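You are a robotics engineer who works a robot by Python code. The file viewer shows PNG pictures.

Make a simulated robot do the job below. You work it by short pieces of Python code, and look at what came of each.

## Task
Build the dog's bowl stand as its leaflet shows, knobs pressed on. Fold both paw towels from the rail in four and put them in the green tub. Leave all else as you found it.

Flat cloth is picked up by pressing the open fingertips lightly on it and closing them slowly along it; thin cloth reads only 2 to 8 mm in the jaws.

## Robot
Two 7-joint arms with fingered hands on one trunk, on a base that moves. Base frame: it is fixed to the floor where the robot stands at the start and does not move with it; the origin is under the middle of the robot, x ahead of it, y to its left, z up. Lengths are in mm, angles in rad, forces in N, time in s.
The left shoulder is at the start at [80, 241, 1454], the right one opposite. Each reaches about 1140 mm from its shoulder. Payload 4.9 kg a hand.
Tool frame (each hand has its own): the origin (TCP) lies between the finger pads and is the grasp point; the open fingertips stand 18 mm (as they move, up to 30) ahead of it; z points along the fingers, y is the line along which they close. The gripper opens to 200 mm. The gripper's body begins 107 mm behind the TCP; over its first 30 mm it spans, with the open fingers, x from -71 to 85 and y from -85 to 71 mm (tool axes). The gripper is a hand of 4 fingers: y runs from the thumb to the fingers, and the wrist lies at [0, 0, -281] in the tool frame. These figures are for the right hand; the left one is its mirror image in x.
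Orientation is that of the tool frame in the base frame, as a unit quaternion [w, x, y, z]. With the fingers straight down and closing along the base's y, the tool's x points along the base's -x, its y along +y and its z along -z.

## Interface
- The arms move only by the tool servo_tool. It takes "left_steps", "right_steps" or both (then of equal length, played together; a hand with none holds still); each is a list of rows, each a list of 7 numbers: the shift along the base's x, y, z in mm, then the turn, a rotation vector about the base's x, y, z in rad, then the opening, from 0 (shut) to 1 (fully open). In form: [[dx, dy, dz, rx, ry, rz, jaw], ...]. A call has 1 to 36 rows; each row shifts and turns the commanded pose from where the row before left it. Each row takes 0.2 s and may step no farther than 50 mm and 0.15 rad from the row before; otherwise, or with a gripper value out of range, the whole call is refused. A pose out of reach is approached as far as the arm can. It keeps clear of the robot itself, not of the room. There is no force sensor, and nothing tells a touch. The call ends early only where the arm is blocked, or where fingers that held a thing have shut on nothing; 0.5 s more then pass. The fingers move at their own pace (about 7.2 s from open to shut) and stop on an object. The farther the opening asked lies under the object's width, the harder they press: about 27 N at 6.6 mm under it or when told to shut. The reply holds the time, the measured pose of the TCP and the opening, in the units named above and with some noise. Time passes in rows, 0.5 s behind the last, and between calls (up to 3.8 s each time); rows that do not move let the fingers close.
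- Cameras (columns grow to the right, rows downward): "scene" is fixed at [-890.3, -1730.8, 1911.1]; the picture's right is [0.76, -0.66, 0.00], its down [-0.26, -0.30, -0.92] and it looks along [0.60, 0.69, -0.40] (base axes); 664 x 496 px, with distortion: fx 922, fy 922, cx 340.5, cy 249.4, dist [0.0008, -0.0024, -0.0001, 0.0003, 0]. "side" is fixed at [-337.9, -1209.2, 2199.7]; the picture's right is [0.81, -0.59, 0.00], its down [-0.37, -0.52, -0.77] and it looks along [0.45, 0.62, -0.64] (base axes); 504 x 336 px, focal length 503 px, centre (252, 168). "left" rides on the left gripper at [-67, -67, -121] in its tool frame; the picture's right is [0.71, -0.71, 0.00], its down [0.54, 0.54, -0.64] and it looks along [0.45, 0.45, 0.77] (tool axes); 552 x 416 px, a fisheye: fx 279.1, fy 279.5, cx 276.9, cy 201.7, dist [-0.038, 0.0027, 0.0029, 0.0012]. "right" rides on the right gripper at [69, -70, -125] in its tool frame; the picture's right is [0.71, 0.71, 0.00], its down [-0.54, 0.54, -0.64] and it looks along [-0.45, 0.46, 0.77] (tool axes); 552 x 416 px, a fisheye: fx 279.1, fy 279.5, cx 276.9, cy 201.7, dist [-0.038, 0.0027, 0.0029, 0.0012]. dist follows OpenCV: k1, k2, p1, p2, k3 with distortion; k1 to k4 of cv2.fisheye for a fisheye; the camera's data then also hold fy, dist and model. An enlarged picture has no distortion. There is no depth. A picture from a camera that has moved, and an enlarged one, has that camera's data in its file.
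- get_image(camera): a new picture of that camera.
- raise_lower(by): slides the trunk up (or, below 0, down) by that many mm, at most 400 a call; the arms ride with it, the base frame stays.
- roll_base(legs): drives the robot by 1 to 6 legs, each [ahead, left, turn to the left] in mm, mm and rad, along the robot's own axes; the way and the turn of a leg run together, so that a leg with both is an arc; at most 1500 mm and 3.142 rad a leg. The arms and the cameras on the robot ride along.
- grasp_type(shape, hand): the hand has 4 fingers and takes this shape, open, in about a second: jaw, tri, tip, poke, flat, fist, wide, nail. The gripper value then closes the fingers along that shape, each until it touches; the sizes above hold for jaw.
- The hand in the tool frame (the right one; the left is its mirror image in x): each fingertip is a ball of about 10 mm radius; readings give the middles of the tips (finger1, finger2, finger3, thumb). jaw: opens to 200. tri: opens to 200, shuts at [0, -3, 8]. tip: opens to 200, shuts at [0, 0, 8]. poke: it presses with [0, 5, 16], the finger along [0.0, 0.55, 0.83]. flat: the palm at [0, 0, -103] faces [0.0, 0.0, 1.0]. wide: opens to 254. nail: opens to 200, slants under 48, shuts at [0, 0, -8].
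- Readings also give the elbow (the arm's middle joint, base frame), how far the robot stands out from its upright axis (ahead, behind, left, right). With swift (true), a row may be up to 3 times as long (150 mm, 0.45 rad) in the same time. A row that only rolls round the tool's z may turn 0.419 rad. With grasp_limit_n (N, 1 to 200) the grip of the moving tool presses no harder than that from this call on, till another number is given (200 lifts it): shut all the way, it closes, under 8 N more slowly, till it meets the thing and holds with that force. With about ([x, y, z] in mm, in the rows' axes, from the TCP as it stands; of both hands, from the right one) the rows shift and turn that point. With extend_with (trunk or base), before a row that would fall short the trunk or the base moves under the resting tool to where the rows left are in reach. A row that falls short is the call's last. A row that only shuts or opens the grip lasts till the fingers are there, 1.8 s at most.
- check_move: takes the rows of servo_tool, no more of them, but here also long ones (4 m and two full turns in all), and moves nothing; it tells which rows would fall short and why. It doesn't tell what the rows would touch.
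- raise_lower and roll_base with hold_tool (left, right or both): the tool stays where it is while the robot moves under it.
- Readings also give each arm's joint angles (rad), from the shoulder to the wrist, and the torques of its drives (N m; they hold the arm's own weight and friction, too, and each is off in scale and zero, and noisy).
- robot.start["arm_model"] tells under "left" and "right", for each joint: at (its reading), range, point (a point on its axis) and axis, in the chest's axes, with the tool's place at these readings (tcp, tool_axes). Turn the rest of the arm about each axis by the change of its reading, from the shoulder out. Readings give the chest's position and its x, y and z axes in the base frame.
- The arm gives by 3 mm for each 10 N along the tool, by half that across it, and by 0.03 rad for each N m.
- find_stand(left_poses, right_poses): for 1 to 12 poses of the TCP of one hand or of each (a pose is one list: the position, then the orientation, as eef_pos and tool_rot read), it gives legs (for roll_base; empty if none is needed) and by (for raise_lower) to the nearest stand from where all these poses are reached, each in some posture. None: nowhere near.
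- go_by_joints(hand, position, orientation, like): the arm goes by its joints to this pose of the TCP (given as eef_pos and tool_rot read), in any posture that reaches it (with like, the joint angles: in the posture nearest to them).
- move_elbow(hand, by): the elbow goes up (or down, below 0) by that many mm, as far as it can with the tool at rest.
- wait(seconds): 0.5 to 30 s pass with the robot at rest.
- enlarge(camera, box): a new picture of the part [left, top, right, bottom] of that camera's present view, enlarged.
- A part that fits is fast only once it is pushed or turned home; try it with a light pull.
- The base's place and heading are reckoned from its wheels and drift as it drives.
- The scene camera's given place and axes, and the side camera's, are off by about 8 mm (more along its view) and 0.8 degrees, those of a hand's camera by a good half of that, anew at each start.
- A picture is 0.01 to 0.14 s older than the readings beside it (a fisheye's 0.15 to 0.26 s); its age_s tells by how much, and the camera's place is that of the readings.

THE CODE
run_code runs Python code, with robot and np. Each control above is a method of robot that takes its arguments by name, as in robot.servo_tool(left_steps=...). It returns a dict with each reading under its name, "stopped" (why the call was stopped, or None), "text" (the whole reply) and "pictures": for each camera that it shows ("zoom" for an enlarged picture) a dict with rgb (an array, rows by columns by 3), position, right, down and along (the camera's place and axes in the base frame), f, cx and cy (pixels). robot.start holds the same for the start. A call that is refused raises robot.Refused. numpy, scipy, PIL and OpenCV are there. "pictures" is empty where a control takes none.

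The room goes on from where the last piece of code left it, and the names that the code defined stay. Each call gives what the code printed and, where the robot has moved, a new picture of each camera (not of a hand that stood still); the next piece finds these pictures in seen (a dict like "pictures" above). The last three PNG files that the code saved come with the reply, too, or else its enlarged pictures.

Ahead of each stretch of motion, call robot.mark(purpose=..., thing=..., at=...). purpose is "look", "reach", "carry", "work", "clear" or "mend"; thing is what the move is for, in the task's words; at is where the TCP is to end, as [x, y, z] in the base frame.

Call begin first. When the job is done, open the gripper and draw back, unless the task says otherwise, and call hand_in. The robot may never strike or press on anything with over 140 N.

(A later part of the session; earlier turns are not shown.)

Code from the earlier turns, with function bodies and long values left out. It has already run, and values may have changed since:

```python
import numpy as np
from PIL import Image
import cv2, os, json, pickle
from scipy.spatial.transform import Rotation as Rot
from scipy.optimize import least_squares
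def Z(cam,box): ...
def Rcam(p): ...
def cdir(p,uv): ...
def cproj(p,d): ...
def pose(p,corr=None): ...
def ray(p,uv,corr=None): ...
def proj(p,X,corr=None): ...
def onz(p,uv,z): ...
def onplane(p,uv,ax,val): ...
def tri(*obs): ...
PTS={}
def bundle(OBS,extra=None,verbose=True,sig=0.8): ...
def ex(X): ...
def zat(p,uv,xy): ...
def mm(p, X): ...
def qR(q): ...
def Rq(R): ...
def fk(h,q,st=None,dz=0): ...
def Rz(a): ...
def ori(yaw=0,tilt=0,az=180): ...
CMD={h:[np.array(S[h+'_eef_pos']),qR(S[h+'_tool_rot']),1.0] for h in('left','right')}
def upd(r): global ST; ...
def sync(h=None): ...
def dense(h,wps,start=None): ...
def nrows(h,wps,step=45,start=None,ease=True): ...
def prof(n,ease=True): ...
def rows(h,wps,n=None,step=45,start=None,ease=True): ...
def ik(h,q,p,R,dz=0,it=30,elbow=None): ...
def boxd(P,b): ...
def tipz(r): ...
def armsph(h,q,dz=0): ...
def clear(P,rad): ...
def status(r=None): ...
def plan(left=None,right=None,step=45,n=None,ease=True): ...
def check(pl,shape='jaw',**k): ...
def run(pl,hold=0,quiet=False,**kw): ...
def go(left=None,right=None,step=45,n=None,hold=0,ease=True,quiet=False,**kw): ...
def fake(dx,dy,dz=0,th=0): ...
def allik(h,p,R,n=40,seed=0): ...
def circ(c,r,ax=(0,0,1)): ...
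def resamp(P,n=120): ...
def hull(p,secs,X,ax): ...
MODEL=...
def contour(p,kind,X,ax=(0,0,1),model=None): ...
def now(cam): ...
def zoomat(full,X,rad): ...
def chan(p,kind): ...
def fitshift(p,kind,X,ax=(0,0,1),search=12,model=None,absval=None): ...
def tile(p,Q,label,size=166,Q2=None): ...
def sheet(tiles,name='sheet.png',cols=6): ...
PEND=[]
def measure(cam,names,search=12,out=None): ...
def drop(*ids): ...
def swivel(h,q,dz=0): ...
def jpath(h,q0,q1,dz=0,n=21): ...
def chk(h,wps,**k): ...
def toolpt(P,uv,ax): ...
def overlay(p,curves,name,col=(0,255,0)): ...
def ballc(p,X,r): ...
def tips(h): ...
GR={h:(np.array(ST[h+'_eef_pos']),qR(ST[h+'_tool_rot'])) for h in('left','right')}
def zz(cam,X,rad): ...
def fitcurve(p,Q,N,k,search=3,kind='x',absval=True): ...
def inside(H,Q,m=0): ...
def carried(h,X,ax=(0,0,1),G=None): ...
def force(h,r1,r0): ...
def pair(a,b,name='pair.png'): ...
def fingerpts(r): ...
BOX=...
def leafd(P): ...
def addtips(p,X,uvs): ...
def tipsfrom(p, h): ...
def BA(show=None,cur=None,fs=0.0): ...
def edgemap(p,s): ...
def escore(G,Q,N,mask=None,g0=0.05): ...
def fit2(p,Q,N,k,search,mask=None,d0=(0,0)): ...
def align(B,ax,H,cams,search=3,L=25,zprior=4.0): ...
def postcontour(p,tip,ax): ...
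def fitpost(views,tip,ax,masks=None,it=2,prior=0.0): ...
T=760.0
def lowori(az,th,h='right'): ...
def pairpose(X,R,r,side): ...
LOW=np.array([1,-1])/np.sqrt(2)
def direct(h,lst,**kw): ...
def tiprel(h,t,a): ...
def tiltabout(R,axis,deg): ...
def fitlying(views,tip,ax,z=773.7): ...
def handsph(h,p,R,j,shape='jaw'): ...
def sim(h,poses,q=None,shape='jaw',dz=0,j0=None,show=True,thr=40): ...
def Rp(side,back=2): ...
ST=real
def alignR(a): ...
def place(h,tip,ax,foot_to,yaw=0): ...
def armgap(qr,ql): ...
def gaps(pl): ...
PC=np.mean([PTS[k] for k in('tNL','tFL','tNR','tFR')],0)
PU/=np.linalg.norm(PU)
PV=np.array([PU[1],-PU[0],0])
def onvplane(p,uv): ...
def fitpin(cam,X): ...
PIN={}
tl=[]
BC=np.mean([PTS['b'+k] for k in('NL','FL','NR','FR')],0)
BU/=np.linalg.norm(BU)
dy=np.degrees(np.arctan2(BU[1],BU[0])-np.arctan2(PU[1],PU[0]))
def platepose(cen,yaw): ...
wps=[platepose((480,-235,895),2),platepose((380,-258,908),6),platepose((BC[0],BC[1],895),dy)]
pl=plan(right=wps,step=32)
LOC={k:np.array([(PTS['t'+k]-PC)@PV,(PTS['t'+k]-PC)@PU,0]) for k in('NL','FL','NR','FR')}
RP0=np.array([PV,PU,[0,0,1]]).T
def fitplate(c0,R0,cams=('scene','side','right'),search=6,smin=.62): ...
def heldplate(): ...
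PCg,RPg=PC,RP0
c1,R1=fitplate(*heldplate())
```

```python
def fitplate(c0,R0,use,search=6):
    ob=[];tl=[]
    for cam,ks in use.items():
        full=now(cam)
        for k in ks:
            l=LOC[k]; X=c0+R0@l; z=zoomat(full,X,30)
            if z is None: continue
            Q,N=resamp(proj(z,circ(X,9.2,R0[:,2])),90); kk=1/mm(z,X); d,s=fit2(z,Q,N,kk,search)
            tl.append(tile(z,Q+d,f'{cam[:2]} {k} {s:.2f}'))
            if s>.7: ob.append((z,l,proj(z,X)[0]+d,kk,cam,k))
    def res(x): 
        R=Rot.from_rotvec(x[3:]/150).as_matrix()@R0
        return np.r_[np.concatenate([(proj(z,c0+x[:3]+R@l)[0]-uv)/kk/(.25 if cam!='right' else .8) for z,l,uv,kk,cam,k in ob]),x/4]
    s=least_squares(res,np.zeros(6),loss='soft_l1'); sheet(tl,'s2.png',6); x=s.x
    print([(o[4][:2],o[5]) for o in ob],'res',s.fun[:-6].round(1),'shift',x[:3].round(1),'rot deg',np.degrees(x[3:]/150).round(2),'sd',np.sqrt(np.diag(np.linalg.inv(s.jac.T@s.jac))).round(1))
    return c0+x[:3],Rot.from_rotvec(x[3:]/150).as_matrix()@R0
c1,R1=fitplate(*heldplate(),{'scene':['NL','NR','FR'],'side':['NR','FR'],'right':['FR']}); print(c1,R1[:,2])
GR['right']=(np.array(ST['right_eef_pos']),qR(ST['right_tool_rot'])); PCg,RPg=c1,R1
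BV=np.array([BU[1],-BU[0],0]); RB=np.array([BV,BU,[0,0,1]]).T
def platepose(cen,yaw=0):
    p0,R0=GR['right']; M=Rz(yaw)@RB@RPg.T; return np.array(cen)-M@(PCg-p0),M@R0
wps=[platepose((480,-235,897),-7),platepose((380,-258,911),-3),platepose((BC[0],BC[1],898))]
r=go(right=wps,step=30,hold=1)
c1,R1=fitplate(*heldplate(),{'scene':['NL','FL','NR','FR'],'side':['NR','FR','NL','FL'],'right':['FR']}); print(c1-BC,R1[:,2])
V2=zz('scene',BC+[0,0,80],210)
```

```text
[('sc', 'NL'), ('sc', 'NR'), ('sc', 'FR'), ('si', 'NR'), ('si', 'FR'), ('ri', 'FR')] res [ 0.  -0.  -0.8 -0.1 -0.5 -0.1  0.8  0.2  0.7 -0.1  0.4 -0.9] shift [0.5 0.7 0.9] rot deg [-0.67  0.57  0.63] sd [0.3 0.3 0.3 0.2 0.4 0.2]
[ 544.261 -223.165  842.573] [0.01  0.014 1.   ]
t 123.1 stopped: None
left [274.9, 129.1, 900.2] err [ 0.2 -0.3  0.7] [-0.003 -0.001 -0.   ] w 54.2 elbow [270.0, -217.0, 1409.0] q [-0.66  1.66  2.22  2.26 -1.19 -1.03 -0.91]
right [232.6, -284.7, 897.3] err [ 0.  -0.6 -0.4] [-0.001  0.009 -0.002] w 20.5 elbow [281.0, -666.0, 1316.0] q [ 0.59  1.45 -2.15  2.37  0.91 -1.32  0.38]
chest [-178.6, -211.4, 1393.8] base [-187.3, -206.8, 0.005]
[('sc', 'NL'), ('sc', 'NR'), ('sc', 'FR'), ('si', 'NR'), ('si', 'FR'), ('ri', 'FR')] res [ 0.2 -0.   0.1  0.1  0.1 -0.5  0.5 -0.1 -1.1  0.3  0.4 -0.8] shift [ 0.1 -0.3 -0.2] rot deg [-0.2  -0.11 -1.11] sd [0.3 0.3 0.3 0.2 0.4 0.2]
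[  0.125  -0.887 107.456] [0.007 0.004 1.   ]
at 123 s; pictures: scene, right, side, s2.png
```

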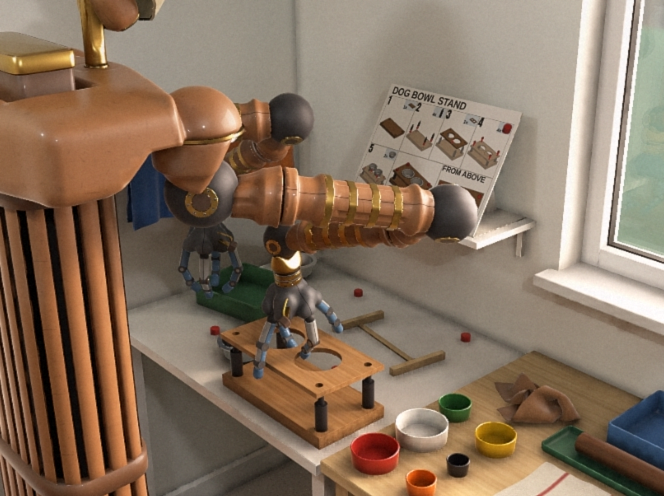

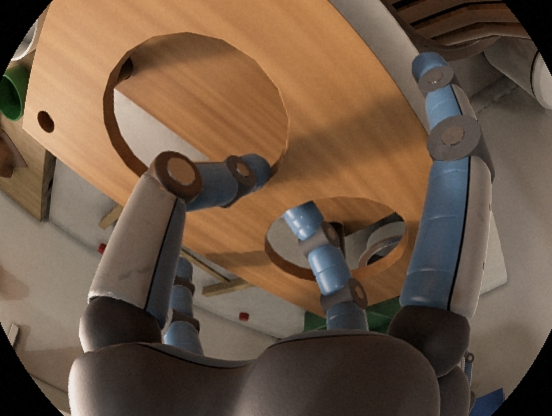

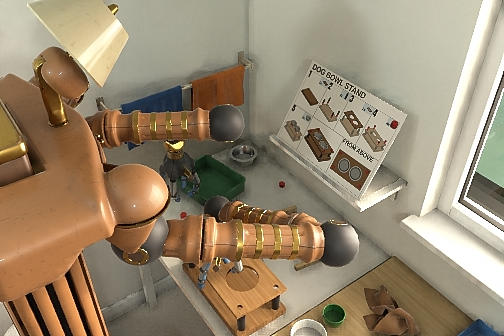

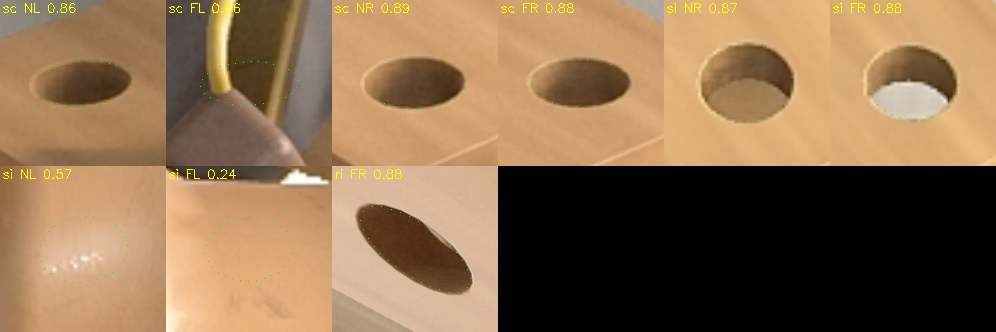

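```python
GR['right']=(np.array(ST['right_eef_pos']),qR(ST['right_tool_rot'])); PCg,RPg=c1,R1; sync('right'); rG=ST
g,Rg=platepose((BC[0],BC[1],891))
r=go(right=[(g,Rg),(g-[0,0,13],Rg)],n=5,ease=False); print(force('right',r,rG))
if abs(r['right_eef_pos'][2]-CMD['right'][0][2])<1.5:
    r=go(right=[(g-[0,0,891-863],Rg)],n=3,ease=False,hold=1); print(force('right',r,rG))
V2=zz('scene',BC+[0,0,60],190)
```

```text
t 124.5 stopped: None
left [274.8, 129.1, 900.2] err [ 0.1 -0.3  0.7] [-0.003 -0.001 -0.   ] w 54.2 elbow [270.0, -217.0, 1409.0] q [-0.66  1.66  2.22  2.26 -1.19 -1.03 -0.91]
right [233.0, -283.3, 877.8] err [ 0.5  0.5 -0.1] [-0.    -0.006  0.003] w 20.5 elbow [280.0, -665.0, 1303.0] q [ 0.58  1.42 -2.19  2.35  0.85 -1.3   0.36]
chest [-178.6, -211.4, 1393.8] base [-187.3, -206.8, 0.005]
[ 1.307 -0.027 -0.086]
t 125.3 stopped: None
left [274.8, 129.0, 900.4] err [ 0.1 -0.4  0.9] [-0.003 -0.001 -0.   ] w 54.2 elbow [270.0, -217.0, 1409.0] q [-0.66  1.66  2.22  2.26 -1.19 -1.03 -0.91]
right [233.2, -283.6, 864.5] err [0.7 0.2 1.6] [-0.    -0.006  0.003] w 20.5 elbow [278.0, -664.0, 1294.0] q [ 0.58  1.4  -2.21  2.33  0.83 -1.29  0.36]
chest [-178.7, -211.5, 1393.9] base [-187.3, -206.8, 0.005]
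[ 1.461 -0.176  3.416]
at 125 s; pictures: scene, right, side, 531_zoom.png
```

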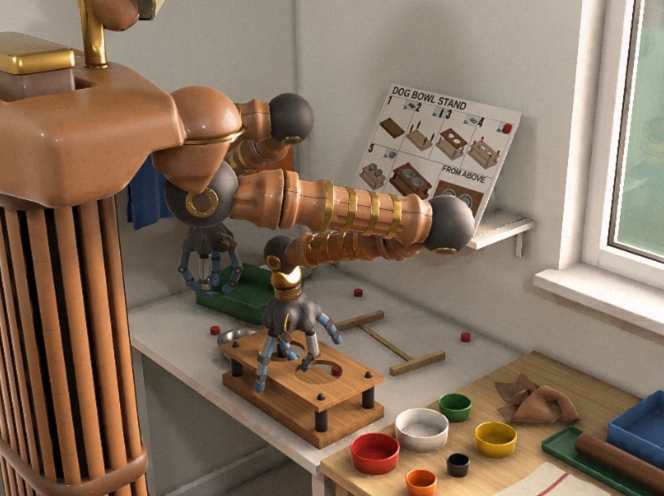

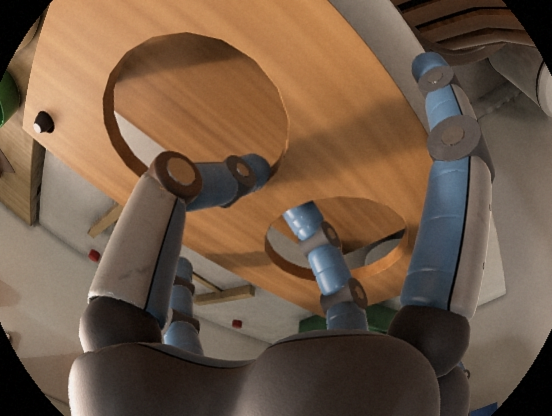

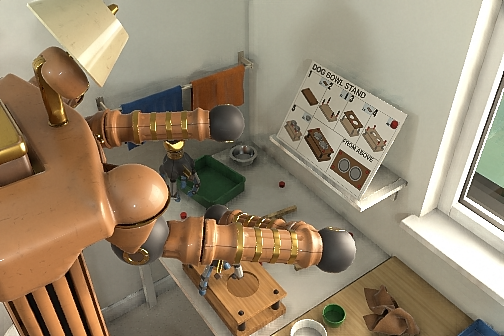

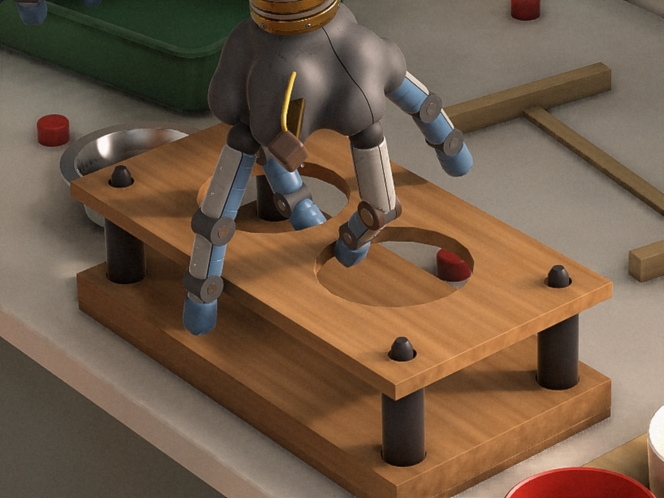

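```python
BOX['top']=([139,-465,852],[329,-103,864.5]); BOX['board'][1][2]=790
for k in('post1','post2','post3','post4'): BOX[k][1][2]=876
V2=zz('scene',[570,-220,770],190)
print([onz(V2,uv,780).round() for uv in[(100,100)]])
robot.mark(purpose='clear',thing='top plate',at=[260,-280,915])
r=run(direct('right',[(CMD['right'][0]+[0,0,1.5],None,.22),(None,None,.22)]),quiet=True)
p,R,_=CMD['right']
robot.mark(purpose='reach',thing='knob beside the stand (right), knob at the left (left)',at=[490,-247,840])
Rk=ori(0,20,180)
def rake(tip): return np.array(tip)-Rk@[144,0,-11.5]
k2=PTS['k2']; k4=PTS['k4']
wr=[(p+[0,0,42],R,.15),((400,-262,925),ori(0,14,180),.1),(rake((354,k2[1],805)),Rk,.1)]
wl=[((k4[0],k4[1],812),ori(-45),.24)]
pl=plan(right=wr,left=wl,step=38); sim('right',pl['right'][1],shape='tip'); sim('left',pl['left'][1]); gaps(pl)
```

```text
[array([589.,  53., 780.])]
right 11 rows; ikerr 0.0 q [ 0.42  1.44 -2.11  1.77  0.91 -1.06  0.08] elbow [ 312. -595. 1316.] 
  hand {'table': (34, 10), 'board': (17, 10), 'top': (-6, 8)} arm {}
left 11 rows; ikerr 0.0002 q [-0.67  1.47  2.29  2.13 -1.04 -1.04 -0.86] elbow [ 261. -216. 1320.] 
  hand {'table': (34, 10), 'tub': (9, 10)} arm {}
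arm gap [171, 138, 115, 98, 86, 81, 84, 100, 119, 133, 139]
at 126 s; pictures: scene, right, side, 534_zoom.png
```

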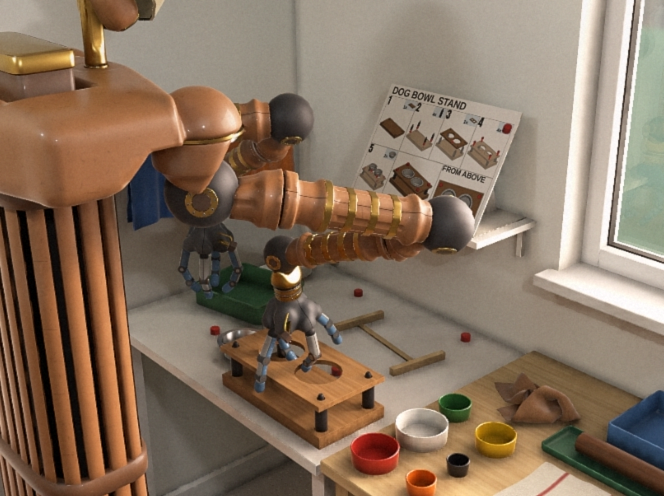

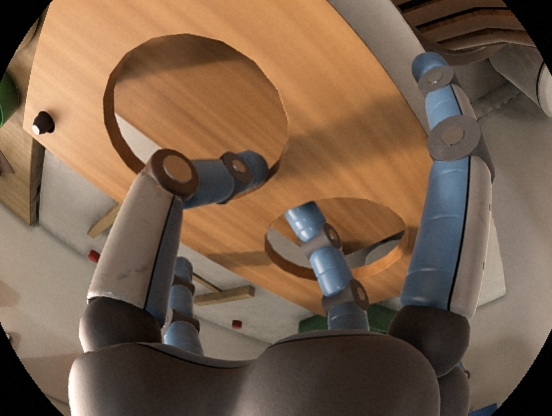

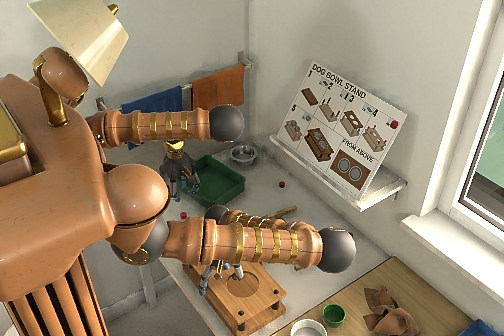

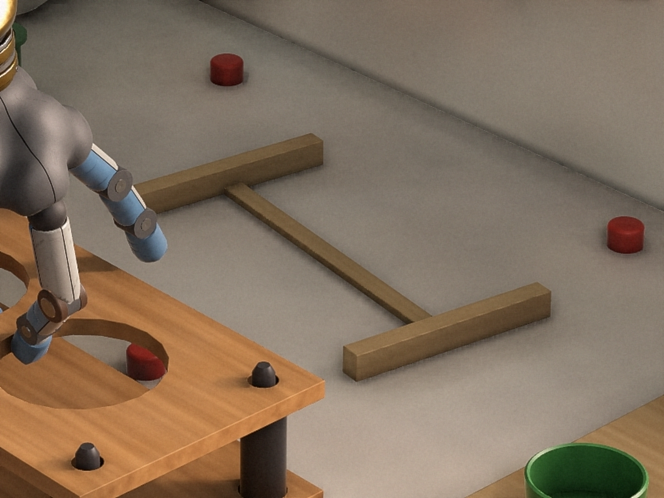

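```python
print([onz(V2,uv,780).round() for uv in[(343,346),(356,352),(551,292),(538,284),(311,133),(323,140)]])
BOX['plate']=([470,-362,T],[670,-80,780])
wr=[(p+[0,0,42],R,.15),((400,-262,940),ori(0,12,180),.15),((490,-250,905),ori(0,18,180),.15),(rake((354,k2[1],805)),Rk,.15)]
pl=plan(right=wr,left=wl,step=40); sim('right',pl['right'][1],shape='tip'); gaps(pl)
r=run(pl,hold=1); print(r['right_fingertips'])
tl=measure('right',['k2'],search=4)+measure('left',['k4'],search=4); sheet(tl,'s2.png',7)
print(tips('right').round(1))
```

```text
[array([ 469., -335.,  780.]), array([ 470., -347.,  780.]), array([ 623., -377.,  780.]), array([ 625., -363.,  780.]), array([669., -94., 780.]), array([ 667., -109.,  780.])]
right 11 rows; ikerr 0.0 q [ 0.42  1.44 -2.11  1.77  0.91 -1.07  0.08] elbow [ 312. -595. 1316.] 
  hand {'table': (34, 10), 'board': (17, 10), 'top': (1, 0)} arm {}
arm gap [170, 132, 104, 84, 74, 74, 84, 102, 118, 133, 139]
t 129.7 stopped: None
left [274.7, 128.9, 813.0] err [ 0.2 -0.3  1. ] [-0.002  0.001  0.008] w 48.4 elbow [275.0, -204.0, 1342.0] q [-0.62  1.52  2.33  2.13 -1.05 -0.98 -0.9 ]
right [493.5, -246.3, 843.2] err [ 0.3  0.5 -0.2] [ 0.    -0.003  0.   ] w 30.7 elbow [308.0, -603.0, 1304.0] q [ 0.43  1.42 -2.09  1.78  0.88 -1.1   0.06]
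chest [-178.1, -210.9, 1393.4] base [-187.3, -206.8, 0.005]
[[144.0, -0.7, -11.3], [-0.5, 25.4, 8.7], [-146.6, 0.0, -14.2], [-0.4, -25.2, 8.3]]
137 right k2 [-0.9 -0.2] 0.47 | 
138 left k4 [-1.5 -0.6] 0.5 | 
[[ 354.4 -247.   804.2]
 [ 497.  -220.9  835.2]
 [ 626.2 -246.3  907. ]
 [ 496.7 -271.5  835.5]]
at 130 s; pictures: scene, right, left, side, s2.png
```

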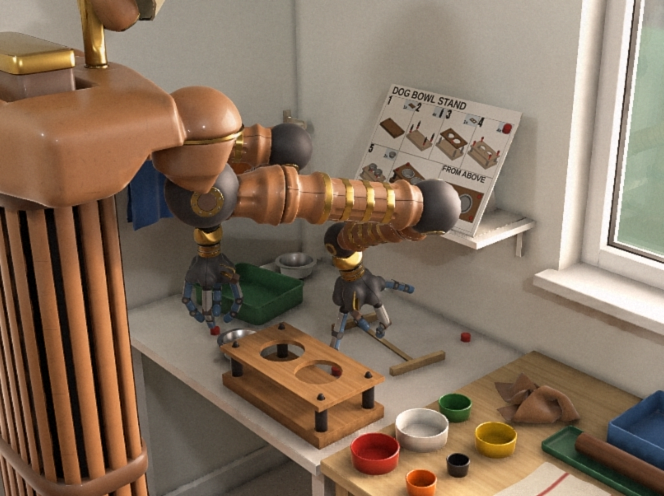

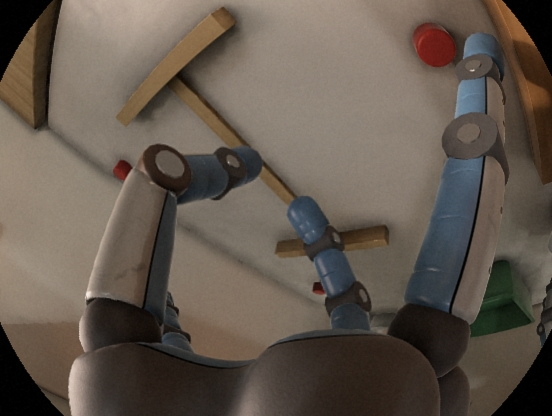

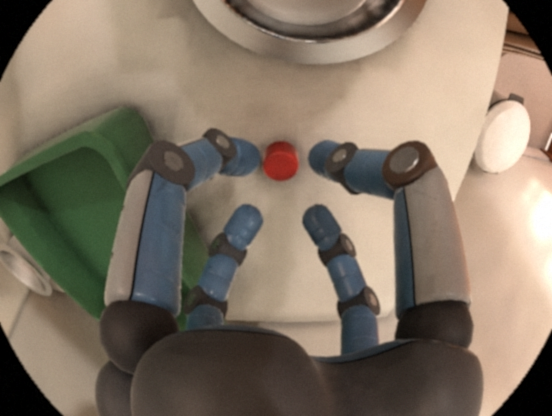

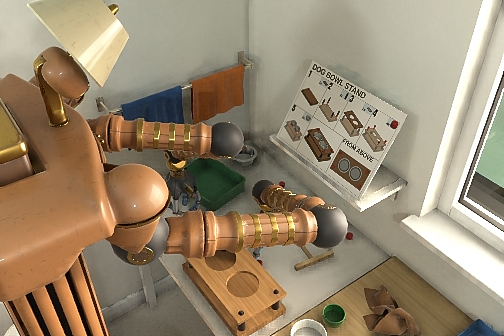

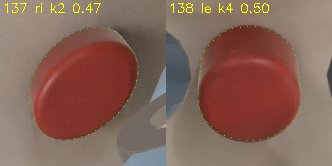

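```python
k2n=onz(PEND[-2]['p'],PEND[-2]['uv'],775.5); k4n=onz(PEND[-1]['p'],PEND[-1]['uv'],775.5); print(k2n,k4n); drop(137,138)
sync('left')
robot.mark(purpose='work',thing='rake the knob clear of the stand; grip the left knob',at=rake((398,k2n[1],772)).tolist())
y=k2n[1]
a_=direct('right',[(rake((349,y,790)),None,None),(rake((347,y,776)),None,None),(rake((347,y,772)),None,None),(rake((356,y,772)),None,None),(rake((370,y,772)),None,None),(rake((385,y,772)),None,None),(rake((398,y,772)),None,None),(rake((395,y,785)),None,None),(rake((395,y,810)),None,None)])
RL=ori(-45)
b_=direct('left',[((*k4n[:2],798),RL,None),((*k4n[:2],785),None,None),((*k4n[:2],779.7),None,None),(None,None,.2),(None,None,0),(None,None,0),(None,None,0),(None,None,0),(None,None,0)])
r=run({**a_,**b_},hold=1); print(r['left_fingertips'])
V1=zz('left',k4n,40); V2=zz('scene',k4n+[0,0,10],40)
```

```text
[ 375.895 -247.458  775.5  ] [276.053 128.552 775.5  ]
t 132.1 stopped: None
left [275.6, 128.1, 779.3] err [-0.5 -0.5 -0.4] [ 0.001  0.002 -0.   ] w 22.3 elbow [266.9, -206.0, 1307.0] q [-0.63  1.44  2.35  2.07 -1.   -0.99 -0.88]
right [534.5, -247.3, 847.6] err [ 0.3  0.2 -0.8] [ 0.    -0.003  0.   ] w 30.7 elbow [313.0, -592.0, 1310.0] q [ 0.41  1.43 -2.07  1.67  0.95 -1.05 -0.02]
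chest [-177.7, -210.9, 1393.8] base [-187.3, -206.8, 0.005]
[[-21.8, -0.3, 6.3], [-1.3, 20.2, 6.5], [16.9, -0.3, 8.6], [-0.4, -18.2, 6.9]]
at 132 s; pictures: scene, right, left, side, 545_zoom.png, 547_zoom.png
```

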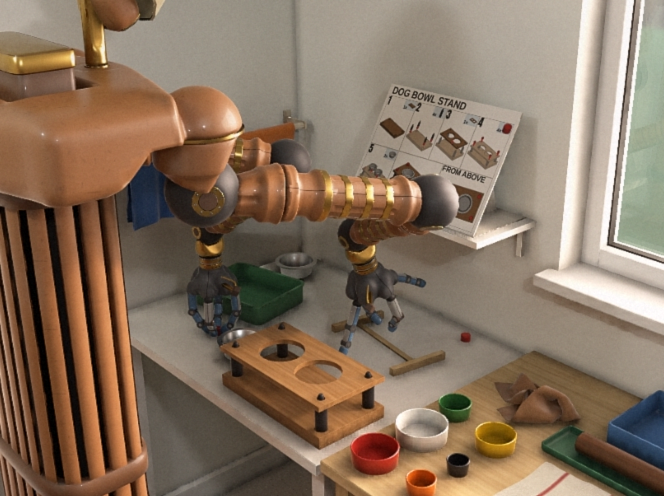

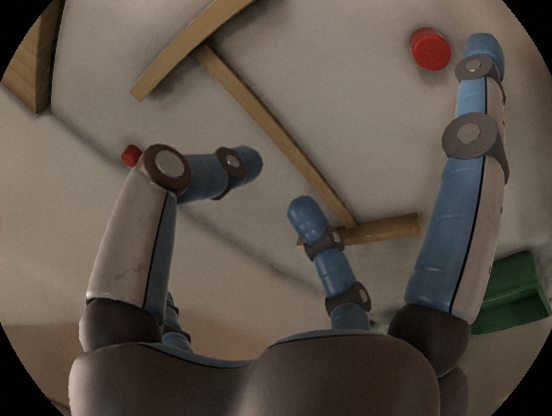

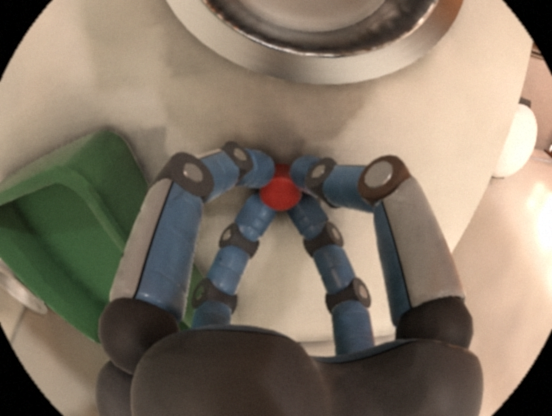

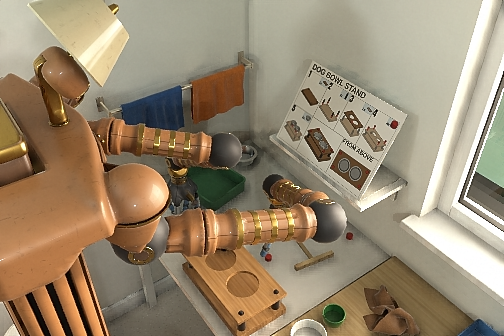

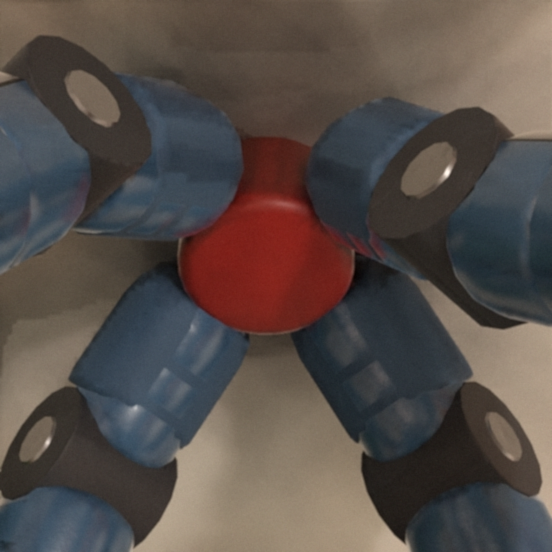

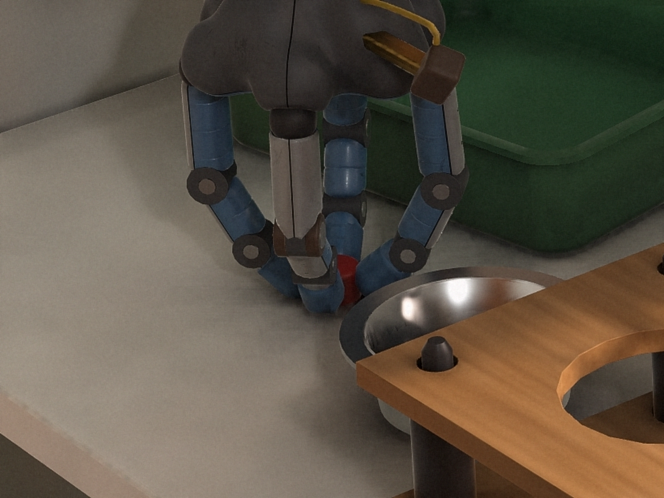

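```python
for z_ in (775.5,776.5,777.5): X=onz(V1,(266.5,267),z_); print(X, 176*mm(V1,X))
K4=onz(V1,(266.5,267),776.7); GR['left']=(np.array(ST['left_eef_pos']),qR(ST['left_tool_rot']))
def fitpin2(cam,X):
    z=zz(cam,X-[0,0,5],25)
    if z is None: return None
    k=1/mm(z,X); Q,N=contour(z,'p',X,model=[[(0,3.9),(-5.7,6.8),(-12,6.8)]]); Hb=hull(z,[(-8,6.8),(-30,6.8)],X,(0,0,1)); keep=~inside(Hb,Q,-0.5)
    Qt,Nt=resamp(proj(z,circ(X,3.9)),30); Q=np.vstack([Q[keep],Qt]);N=np.vstack([N[keep],Nt])
    d,s=fit2(z,Q,N,k,3); return z,proj(z,X)[0]+d,s,tile(z,Q+d,f'{cam} {s:.2f}',200)
tl=[];PINS={}
for n in('NL','FL','NR','FR'):
    X=PTS['b'+n]+[0,0,86.0]; o=[fitpin2(c,X) for c in('scene','side')]; tl+=[f[3] for f in o]
    print(n,[(onz(f[0],f[1],X[2])-X).round(1) for f in o],[round(f[2],2) for f in o]); PINS[n]=onz(o[0][0],o[0][1],X[2])
sheet(tl,'s2.png',4)
k3=PTS['k3']; az3=183; R3=lowori(az3,36); f3=-np.array([np.cos(np.radians(az3)),np.sin(np.radians(az3)),0])
pre3=pairpose(np.r_[k3[:2],772],R3,40,LOW)-55*R3[:,2]
tgt=PINS['NL']; off=K4-GR['left'][0]
wl=[((272,115,860),),((215,-20,915),),((tgt[0]-off[0],tgt[1]-off[1],906),)]
wr=[((590,-290,850),lowori(200,28),.3),(pre3,R3,.3)]
pl=plan(left=wl,right=wr,step=36); check(pl); gaps(pl)
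```

```text
[277.183 126.478 775.5  ] 26.05685477606984
[277.195 125.691 776.5  ] 25.866027456721508
[277.207 124.903 777.5  ] 25.675200137373174
NL [array([ 0.1, -0.2,  0. ]), array([-1.5,  8.2,  0. ])] [np.float64(0.86), np.float64(0.41)]
FL [array([0.2, 0.2, 0. ]), array([-2.7, -3.3,  0. ])] [np.float64(0.85), np.float64(0.29)]
NR [array([ 0.1, -0.4,  0. ]), array([ 0. , -0.5,  0. ])] [np.float64(0.87), np.float64(0.89)]
FR [array([ 0.2, -0.5,  0. ]), array([-0. , -0.5,  0. ])] [np.float64(0.87), np.float64(0.89)]
left 12 rows; ikerr 0.0 q [-1.35  1.82  2.41  2.45 -1.01 -0.87 -0.41] elbow [  19. -391. 1473.] 
  hand {'table': (18, 0), 'tub': (10, 0), 'post4': (12, 11), 'top': (23, 11)} arm {}
right 12 rows; ikerr 0.0 q [ 0.48  1.26 -1.92  1.27  0.72 -0.81  0.41] elbow [ 287. -611. 1245.] 
  hand {'shelf': (9, 11), 'wallx': (35, 11), 'plate': (29, 9), 'leaflet': (31, 11)} arm {'shelf': (6, 11), 'leaflet': (28, 11)}
every row is in reach
left fingertips at the last pose, as now bent (base frame): [[179.0, -142.0, 899.0], [179.0, -113.0, 899.0], [152.0, -115.0, 898.0], [151.0, -139.0, 899.0]]
right fingertips at the last pose, as now bent (base frame): [[631.0, -244.0, 787.0], [743.0, -322.0, 843.0], [805.0, -439.0, 912.0], [716.0, -359.0, 822.0]]
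arm gap [161, 191, 224, 248, 233, 209, 176, 141, 108, 76, 55, 48]
at 132 s; pictures: scene, side, s2.png
```

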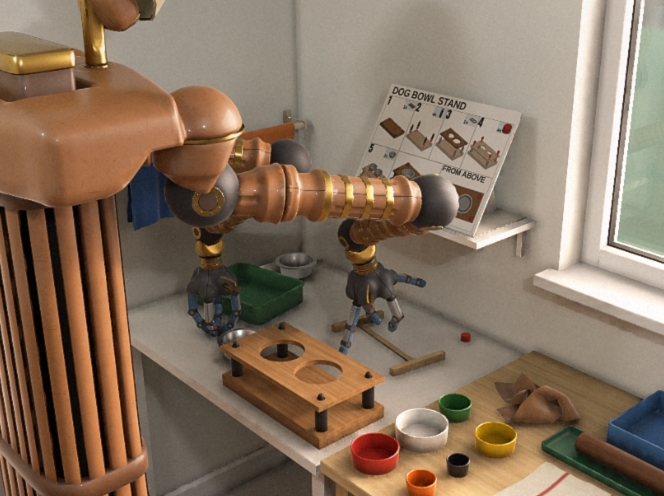

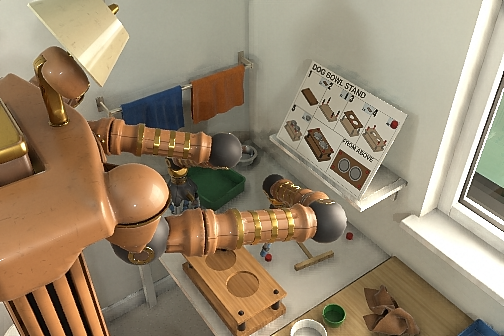

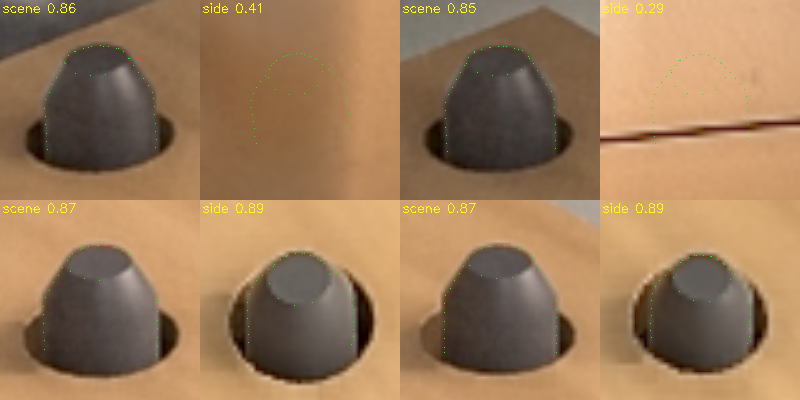

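```python
R3=lowori(az3,38)
g3o=pairpose(np.r_[k3[:2],772],R3,40,LOW); pre3=g3o-32*f3+[0,0,20]
off=np.array([1.9,-1.4,0])
wl=[((272,115,860),),((215,-20,915),),((tgt[0]-off[0],tgt[1]-off[1],903),)]
wr=[((600,-300,850),lowori(195,33),.3),(pre3,R3,.3)]
robot.mark(purpose='carry',thing='knob onto the near left pin (left); right reaches the knob under the shelf',at=[tgt[0],tgt[1],884])
r=upd(robot.grasp_type(shape='jaw',hand='right')); CMD['right'][2]=1.0
pl=plan(left=wl,right=wr,step=34); sim('right',pl['right'][1]+[(g3o,R3,.3)])
r=run(pl,hold=1)
tl=measure('right',['k3'],search=4)
V1=zz('left',tgt+[0,0,8],40); V2=zz('scene',tgt+[0,0,8],40)
```

```text
right 14 rows; ikerr 0.0001 q [ 0.39  1.19 -1.92  1.04  0.7  -0.68  0.38] elbow [ 290. -569. 1217.] 
  hand {'shelf': (38, 12), 'wallx': (4, 13), 'table': (2, 13), 'plate': (9, 10)} arm {'shelf': (33, 13), 'leaflet': (54, 13)}
t 136.4 stopped: None
left [163.9, -128.3, 902.7] err [ 0.1 -0.6 -0.3] [ 0.001  0.002 -0.   ] w 22.9 elbow [43.0, -382.0, 1490.0] q [-1.28  1.86  2.47  2.45 -0.98 -0.79 -0.49]
right [724.0, -340.3, 815.2] err [-0.2  0.6 -0.5] [-0.005 -0.002  0.002] w 60.8 elbow [274.0, -609.0, 1211.0] q [ 0.49  1.18 -1.88  1.24  0.59 -0.81  0.42]
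chest [-179.0, -212.7, 1392.8] base [-187.3, -206.8, 0.005]
139 right k3 [-0.3  0.7] 0.36 |
at 136 s; pictures: scene, right, left, side, 570_zoom.png, 572_zoom.png, 574_zoom.png
```

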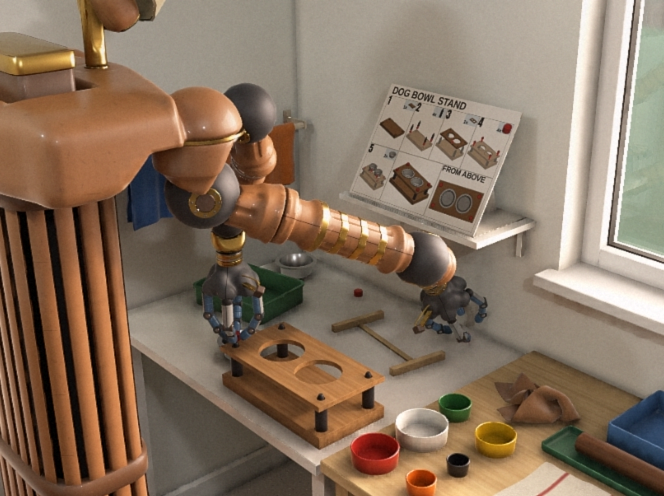

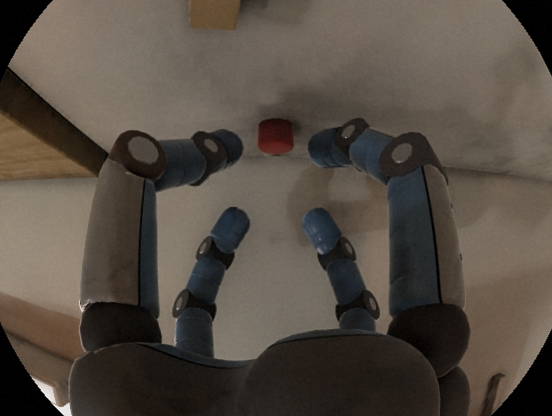

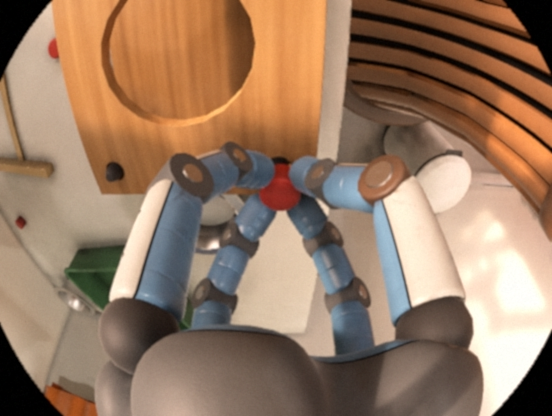

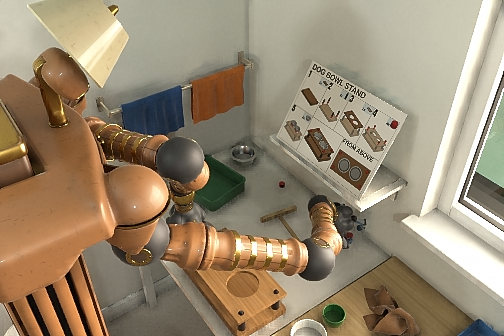

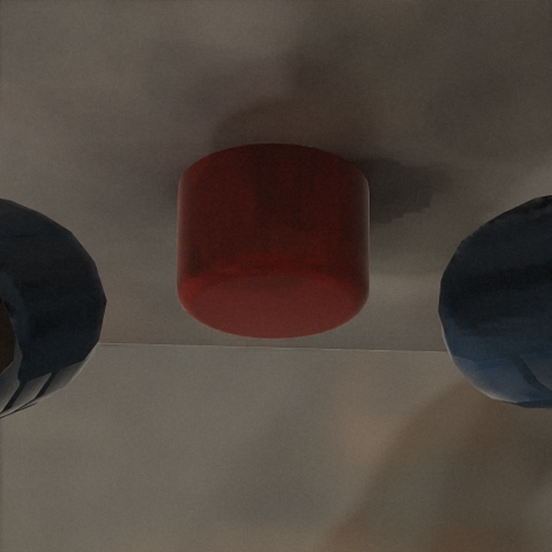

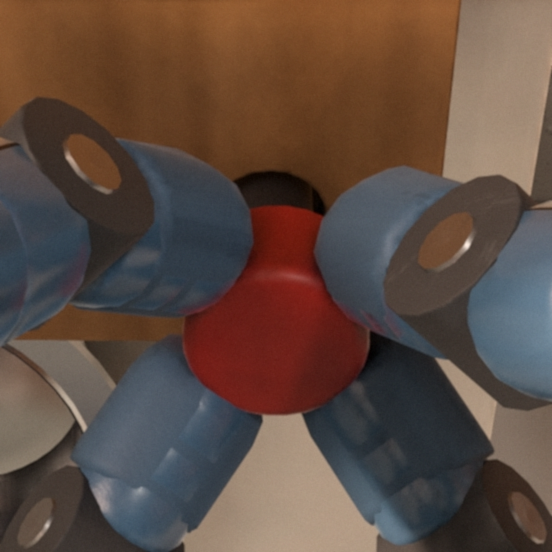

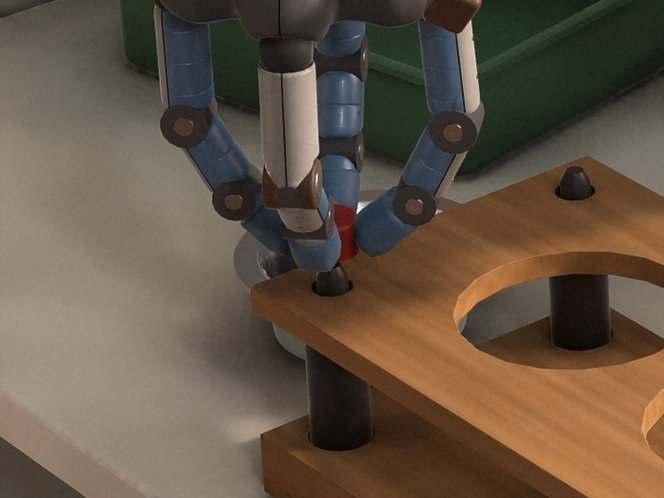

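```python
k3n=onz(PEND[-1]['p'],PEND[-1]['uv'],775.5); print('k3',k3n); drop(139)
for z_ in (898.5,899.5,900.5): X=onz(V1,(277,345),z_); print(X,185*mm(V1,X),proj(V2,X+[0,0,-5]+13*np.array([.82,-.57,0]))[0],proj(V2,circ(X-[0,0,15.5],13))[:,1].max())
Q=proj(V1,circ(np.r_[tgt[:2],864.3],9.2)); print('plate hole top pred',Q[Q[:,1].argmin()], tgt)
```

```text
k3 [ 740.754 -340.374  775.5  ]
[ 165.447 -128.649  898.5  ] 26.02417619393403 [357.513 227.492] 264.3493486126706
[ 165.457 -129.446  899.5  ] 25.833838274420874 [358.467 226.102] 262.969191162832
[ 165.467 -130.242  900.5  ] 25.64350035490772 [359.423 224.711] 261.5878313166821
plate hole top pred [275.797 161.215] [ 165.697 -129.056  875.958]
at 136 s; pictures: none, as the robot has not moved
```

```python
sync('left'); rG=ST; p=CMD['left'][0]; xyl=p[:2]+[0.2,0.7]
robot.mark(purpose='work',thing='press the knob on',at=[*xyl,883.5])
r=go(left=[((*xyl,p[2]-4),ori(-45)),((*xyl,885),)],n=5,ease=False,hold=1); print(force('left',r,rG),r['left_fingertips'])
V2=zz('scene',tgt+[0,0,0],40)
```

```text
t 137.9 stopped: None
left [164.2, -127.9, 885.0] err [ 0.1 -0.3  0. ] [ 0.001  0.002 -0.   ] w 22.9 elbow [45.0, -386.0, 1470.0] q [-1.28  1.82  2.49  2.42 -0.95 -0.81 -0.49]
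right [724.0, -340.3, 815.2] err [-0.2  0.6 -0.5] [-0.005 -0.002  0.002] w 60.8 elbow [274.0, -609.0, 1211.0] q [ 0.49  1.18 -1.88  1.24  0.59 -0.81  0.42]
chest [-178.9, -212.7, 1392.8] base [-187.3, -206.8, 0.005]
[ 0.428  0.755 -1.028] [[-21.3, 0.7, 6.6], [0.4, 19.9, 6.9], [17.1, 0.3, 7.5], [0.7, -18.0, 6.2]]
at 138 s; pictures: scene, left, side, 578_zoom.png
```

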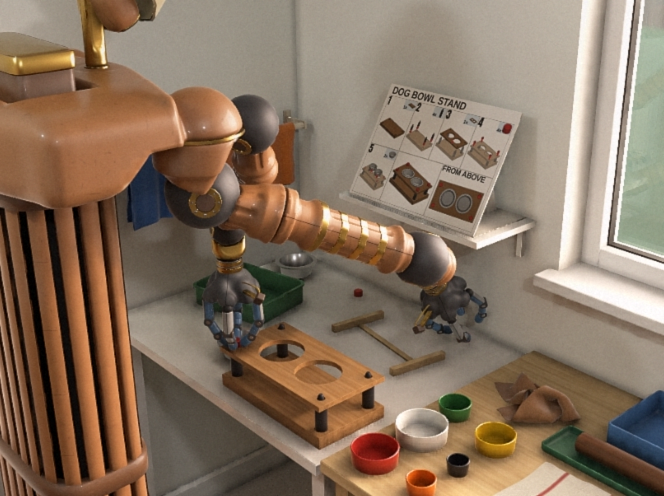

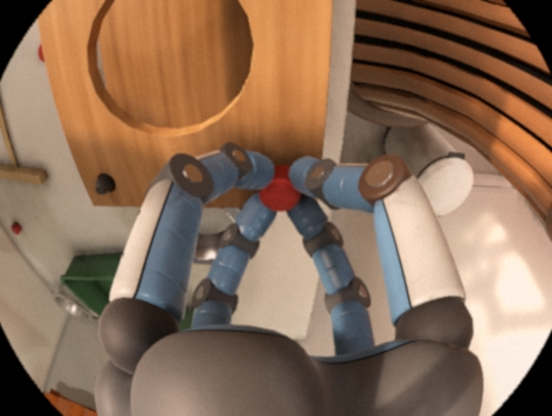

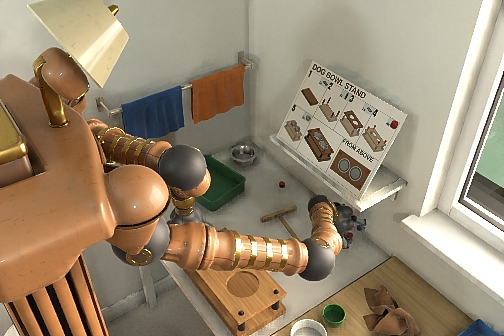

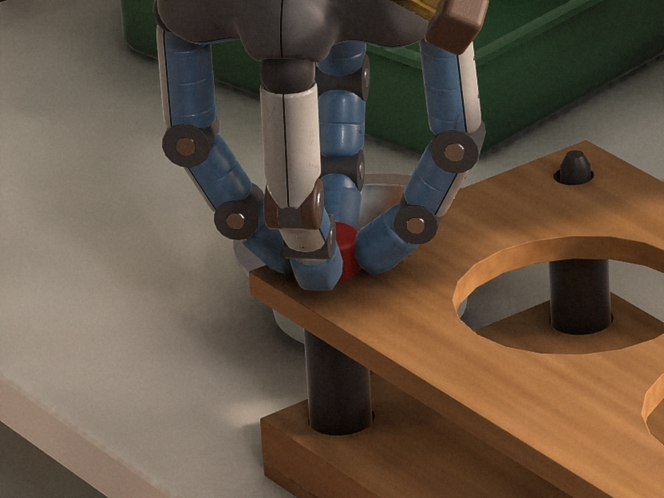

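```python
r=go(left=[((*xyl,873.5),)],n=4,ease=False,hold=2); print(force('left',r,rG),r['left_fingertips'])
a=zz('scene',tgt+[0,0,-10],40); z1=r['left_eef_pos'][2]
robot.mark(purpose='work',thing='light pull on the knob',at=[*xyl,z1+5])
r=go(left=[((*xyl,z1+5),)],n=4,ease=False,hold=1); print(force('left',r,rG))
b=zz('scene',tgt+[0,0,-10],40)
def cmp(a,b,box=(130,450,230,450),s=2.2): Image.fromarray(np.hstack([cv2.resize((255*(p['rgb'][box[0]:box[1],box[2]:box[3]]/255.)**.75).astype(np.uint8),None,fx=s,fy=s,interpolation=cv2.INTER_CUBIC) for p in(a,b)])).save('b.png')
cmp(a,b)
```

```text
t 139.1 stopped: None
left [163.8, -126.8, 882.3] err [-0.3  0.8  8.8] [ 0.002 -0.001 -0.   ] w 23.2 elbow [45.0, -386.0, 1465.0] q [-1.28  1.81  2.49  2.42 -0.94 -0.81 -0.5 ]
right [723.9, -340.6, 815.0] err [-0.3  0.3 -0.7] [-0.005 -0.002  0.002] w 60.8 elbow [274.0, -608.0, 1210.0] q [ 0.49  1.18 -1.88  1.23  0.59 -0.8   0.42]
chest [-180.4, -213.0, 1393.1] base [-187.3, -206.8, 0.005]
[ 2.524  0.206 23.018] [[-21.3, 0.7, 6.6], [0.0, 19.0, 6.7], [15.5, 0.4, 6.8], [0.7, -18.0, 6.2]]
t 140.4 stopped: None
left [164.3, -127.8, 887.2] err [ 0.2 -0.2 -0.1] [ 0.001  0.002 -0.   ] w 22.9 elbow [44.0, -386.0, 1471.0] q [-1.28  1.82  2.48  2.43 -0.95 -0.81 -0.49]
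right [724.2, -340.7, 815.5] err [-0.   0.2 -0.2] [-0.005 -0.002  0.002] w 60.8 elbow [274.0, -609.0, 1211.0] q [ 0.49  1.18 -1.88  1.24  0.59 -0.81  0.42]
chest [-179.0, -212.7, 1392.7] base [-187.3, -206.8, 0.005]
[ 0.573  0.378 -1.   ]
at 140 s; pictures: scene, side, b.png
```

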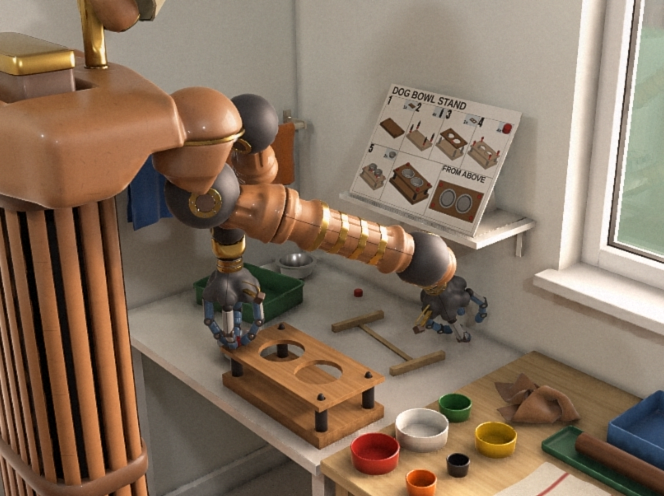

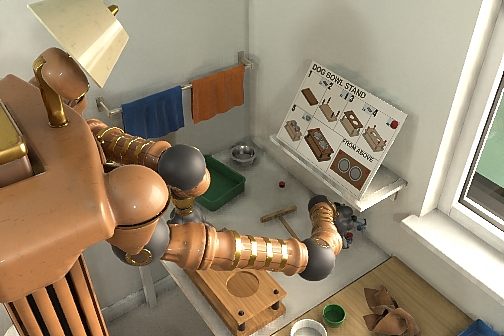

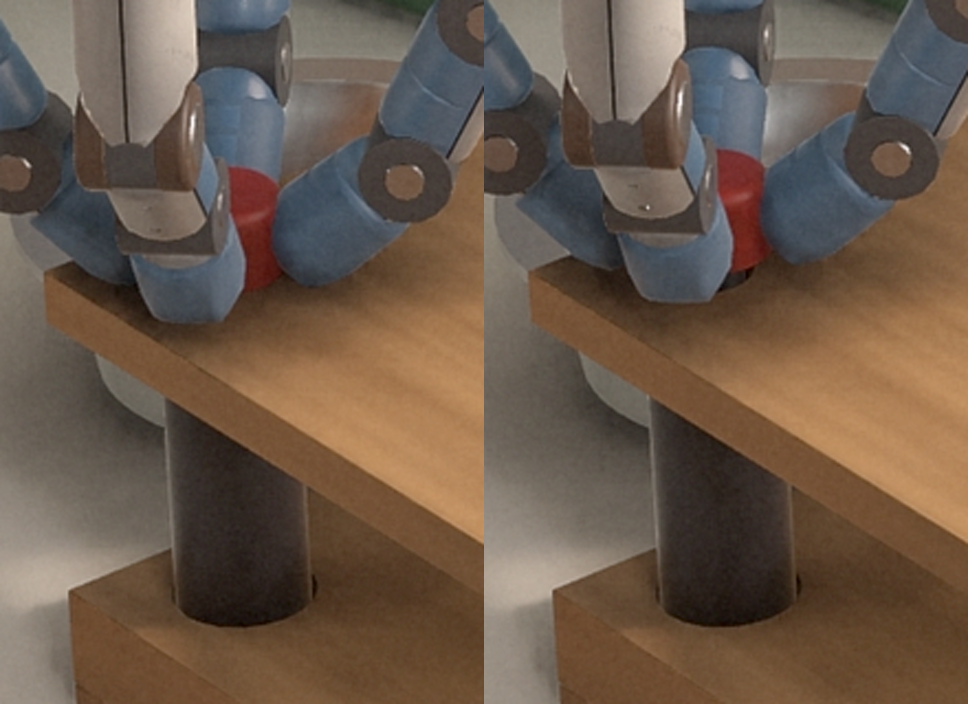

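```python
robot.mark(purpose='work',thing='press the knob on',at=[*xyl,882])
pl=direct('left',[((*xyl,z),None,None) for z in(894,898,893,887,882,876,870,864,863,863,863)])
r=run(pl); print(force('left',r,rG),r['left_fingertips'])
a=zz('scene',tgt+[0,0,-10],40); z1=r['left_eef_pos'][2]
if not r['stopped']:
    robot.mark(purpose='work',thing='light pull on the knob',at=[*xyl,z1+5.5])
    r=go(left=[((*xyl,z1+5.5),)],n=5,ease=False,hold=1); print(force('left',r,rG))
b=zz('scene',tgt+[0,0,-10],40); cmp(a,b)
```

```text
t 142.7 stopped: None
left [164.0, -127.1, 881.5] err [-0.1  0.5 18.5] [-0.003 -0.003 -0.   ] w 24.8 elbow [48.0, -386.0, 1464.0] q [-1.27  1.8   2.49  2.41 -0.93 -0.82 -0.5 ]
right [723.5, -340.7, 815.1] err [-0.7  0.2 -0.6] [-0.007 -0.003  0.001] w 60.8 elbow [274.0, -606.0, 1211.0] q [ 0.48  1.18 -1.88  1.23  0.59 -0.8   0.42]
chest [-181.9, -213.5, 1394.4] base [-187.3, -206.8, 0.005]
[ 1.804 -3.086 52.322] [[-21.0, 0.9, 5.7], [0.2, 18.4, 6.0], [15.6, -1.0, 6.0], [0.7, -18.0, 6.2]]
t 145.0 stopped: None
left [163.9, -127.4, 886.4] err [-0.2  0.2 -0.6] [ 0.001  0.002 -0.   ] w 24.2 elbow [44.0, -386.0, 1470.0] q [-1.28  1.82  2.49  2.42 -0.95 -0.81 -0.49]
right [724.3, -340.7, 815.5] err [ 0.1  0.2 -0.2] [-0.005 -0.002  0.002] w 60.8 elbow [274.0, -608.0, 1212.0] q [ 0.49  1.18 -1.88  1.24  0.59 -0.8   0.42]
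chest [-178.9, -212.8, 1394.0] base [-187.3, -206.8, 0.005]
[ 1.453  0.606 -1.259]
at 145 s; pictures: scene, side, b.png
```

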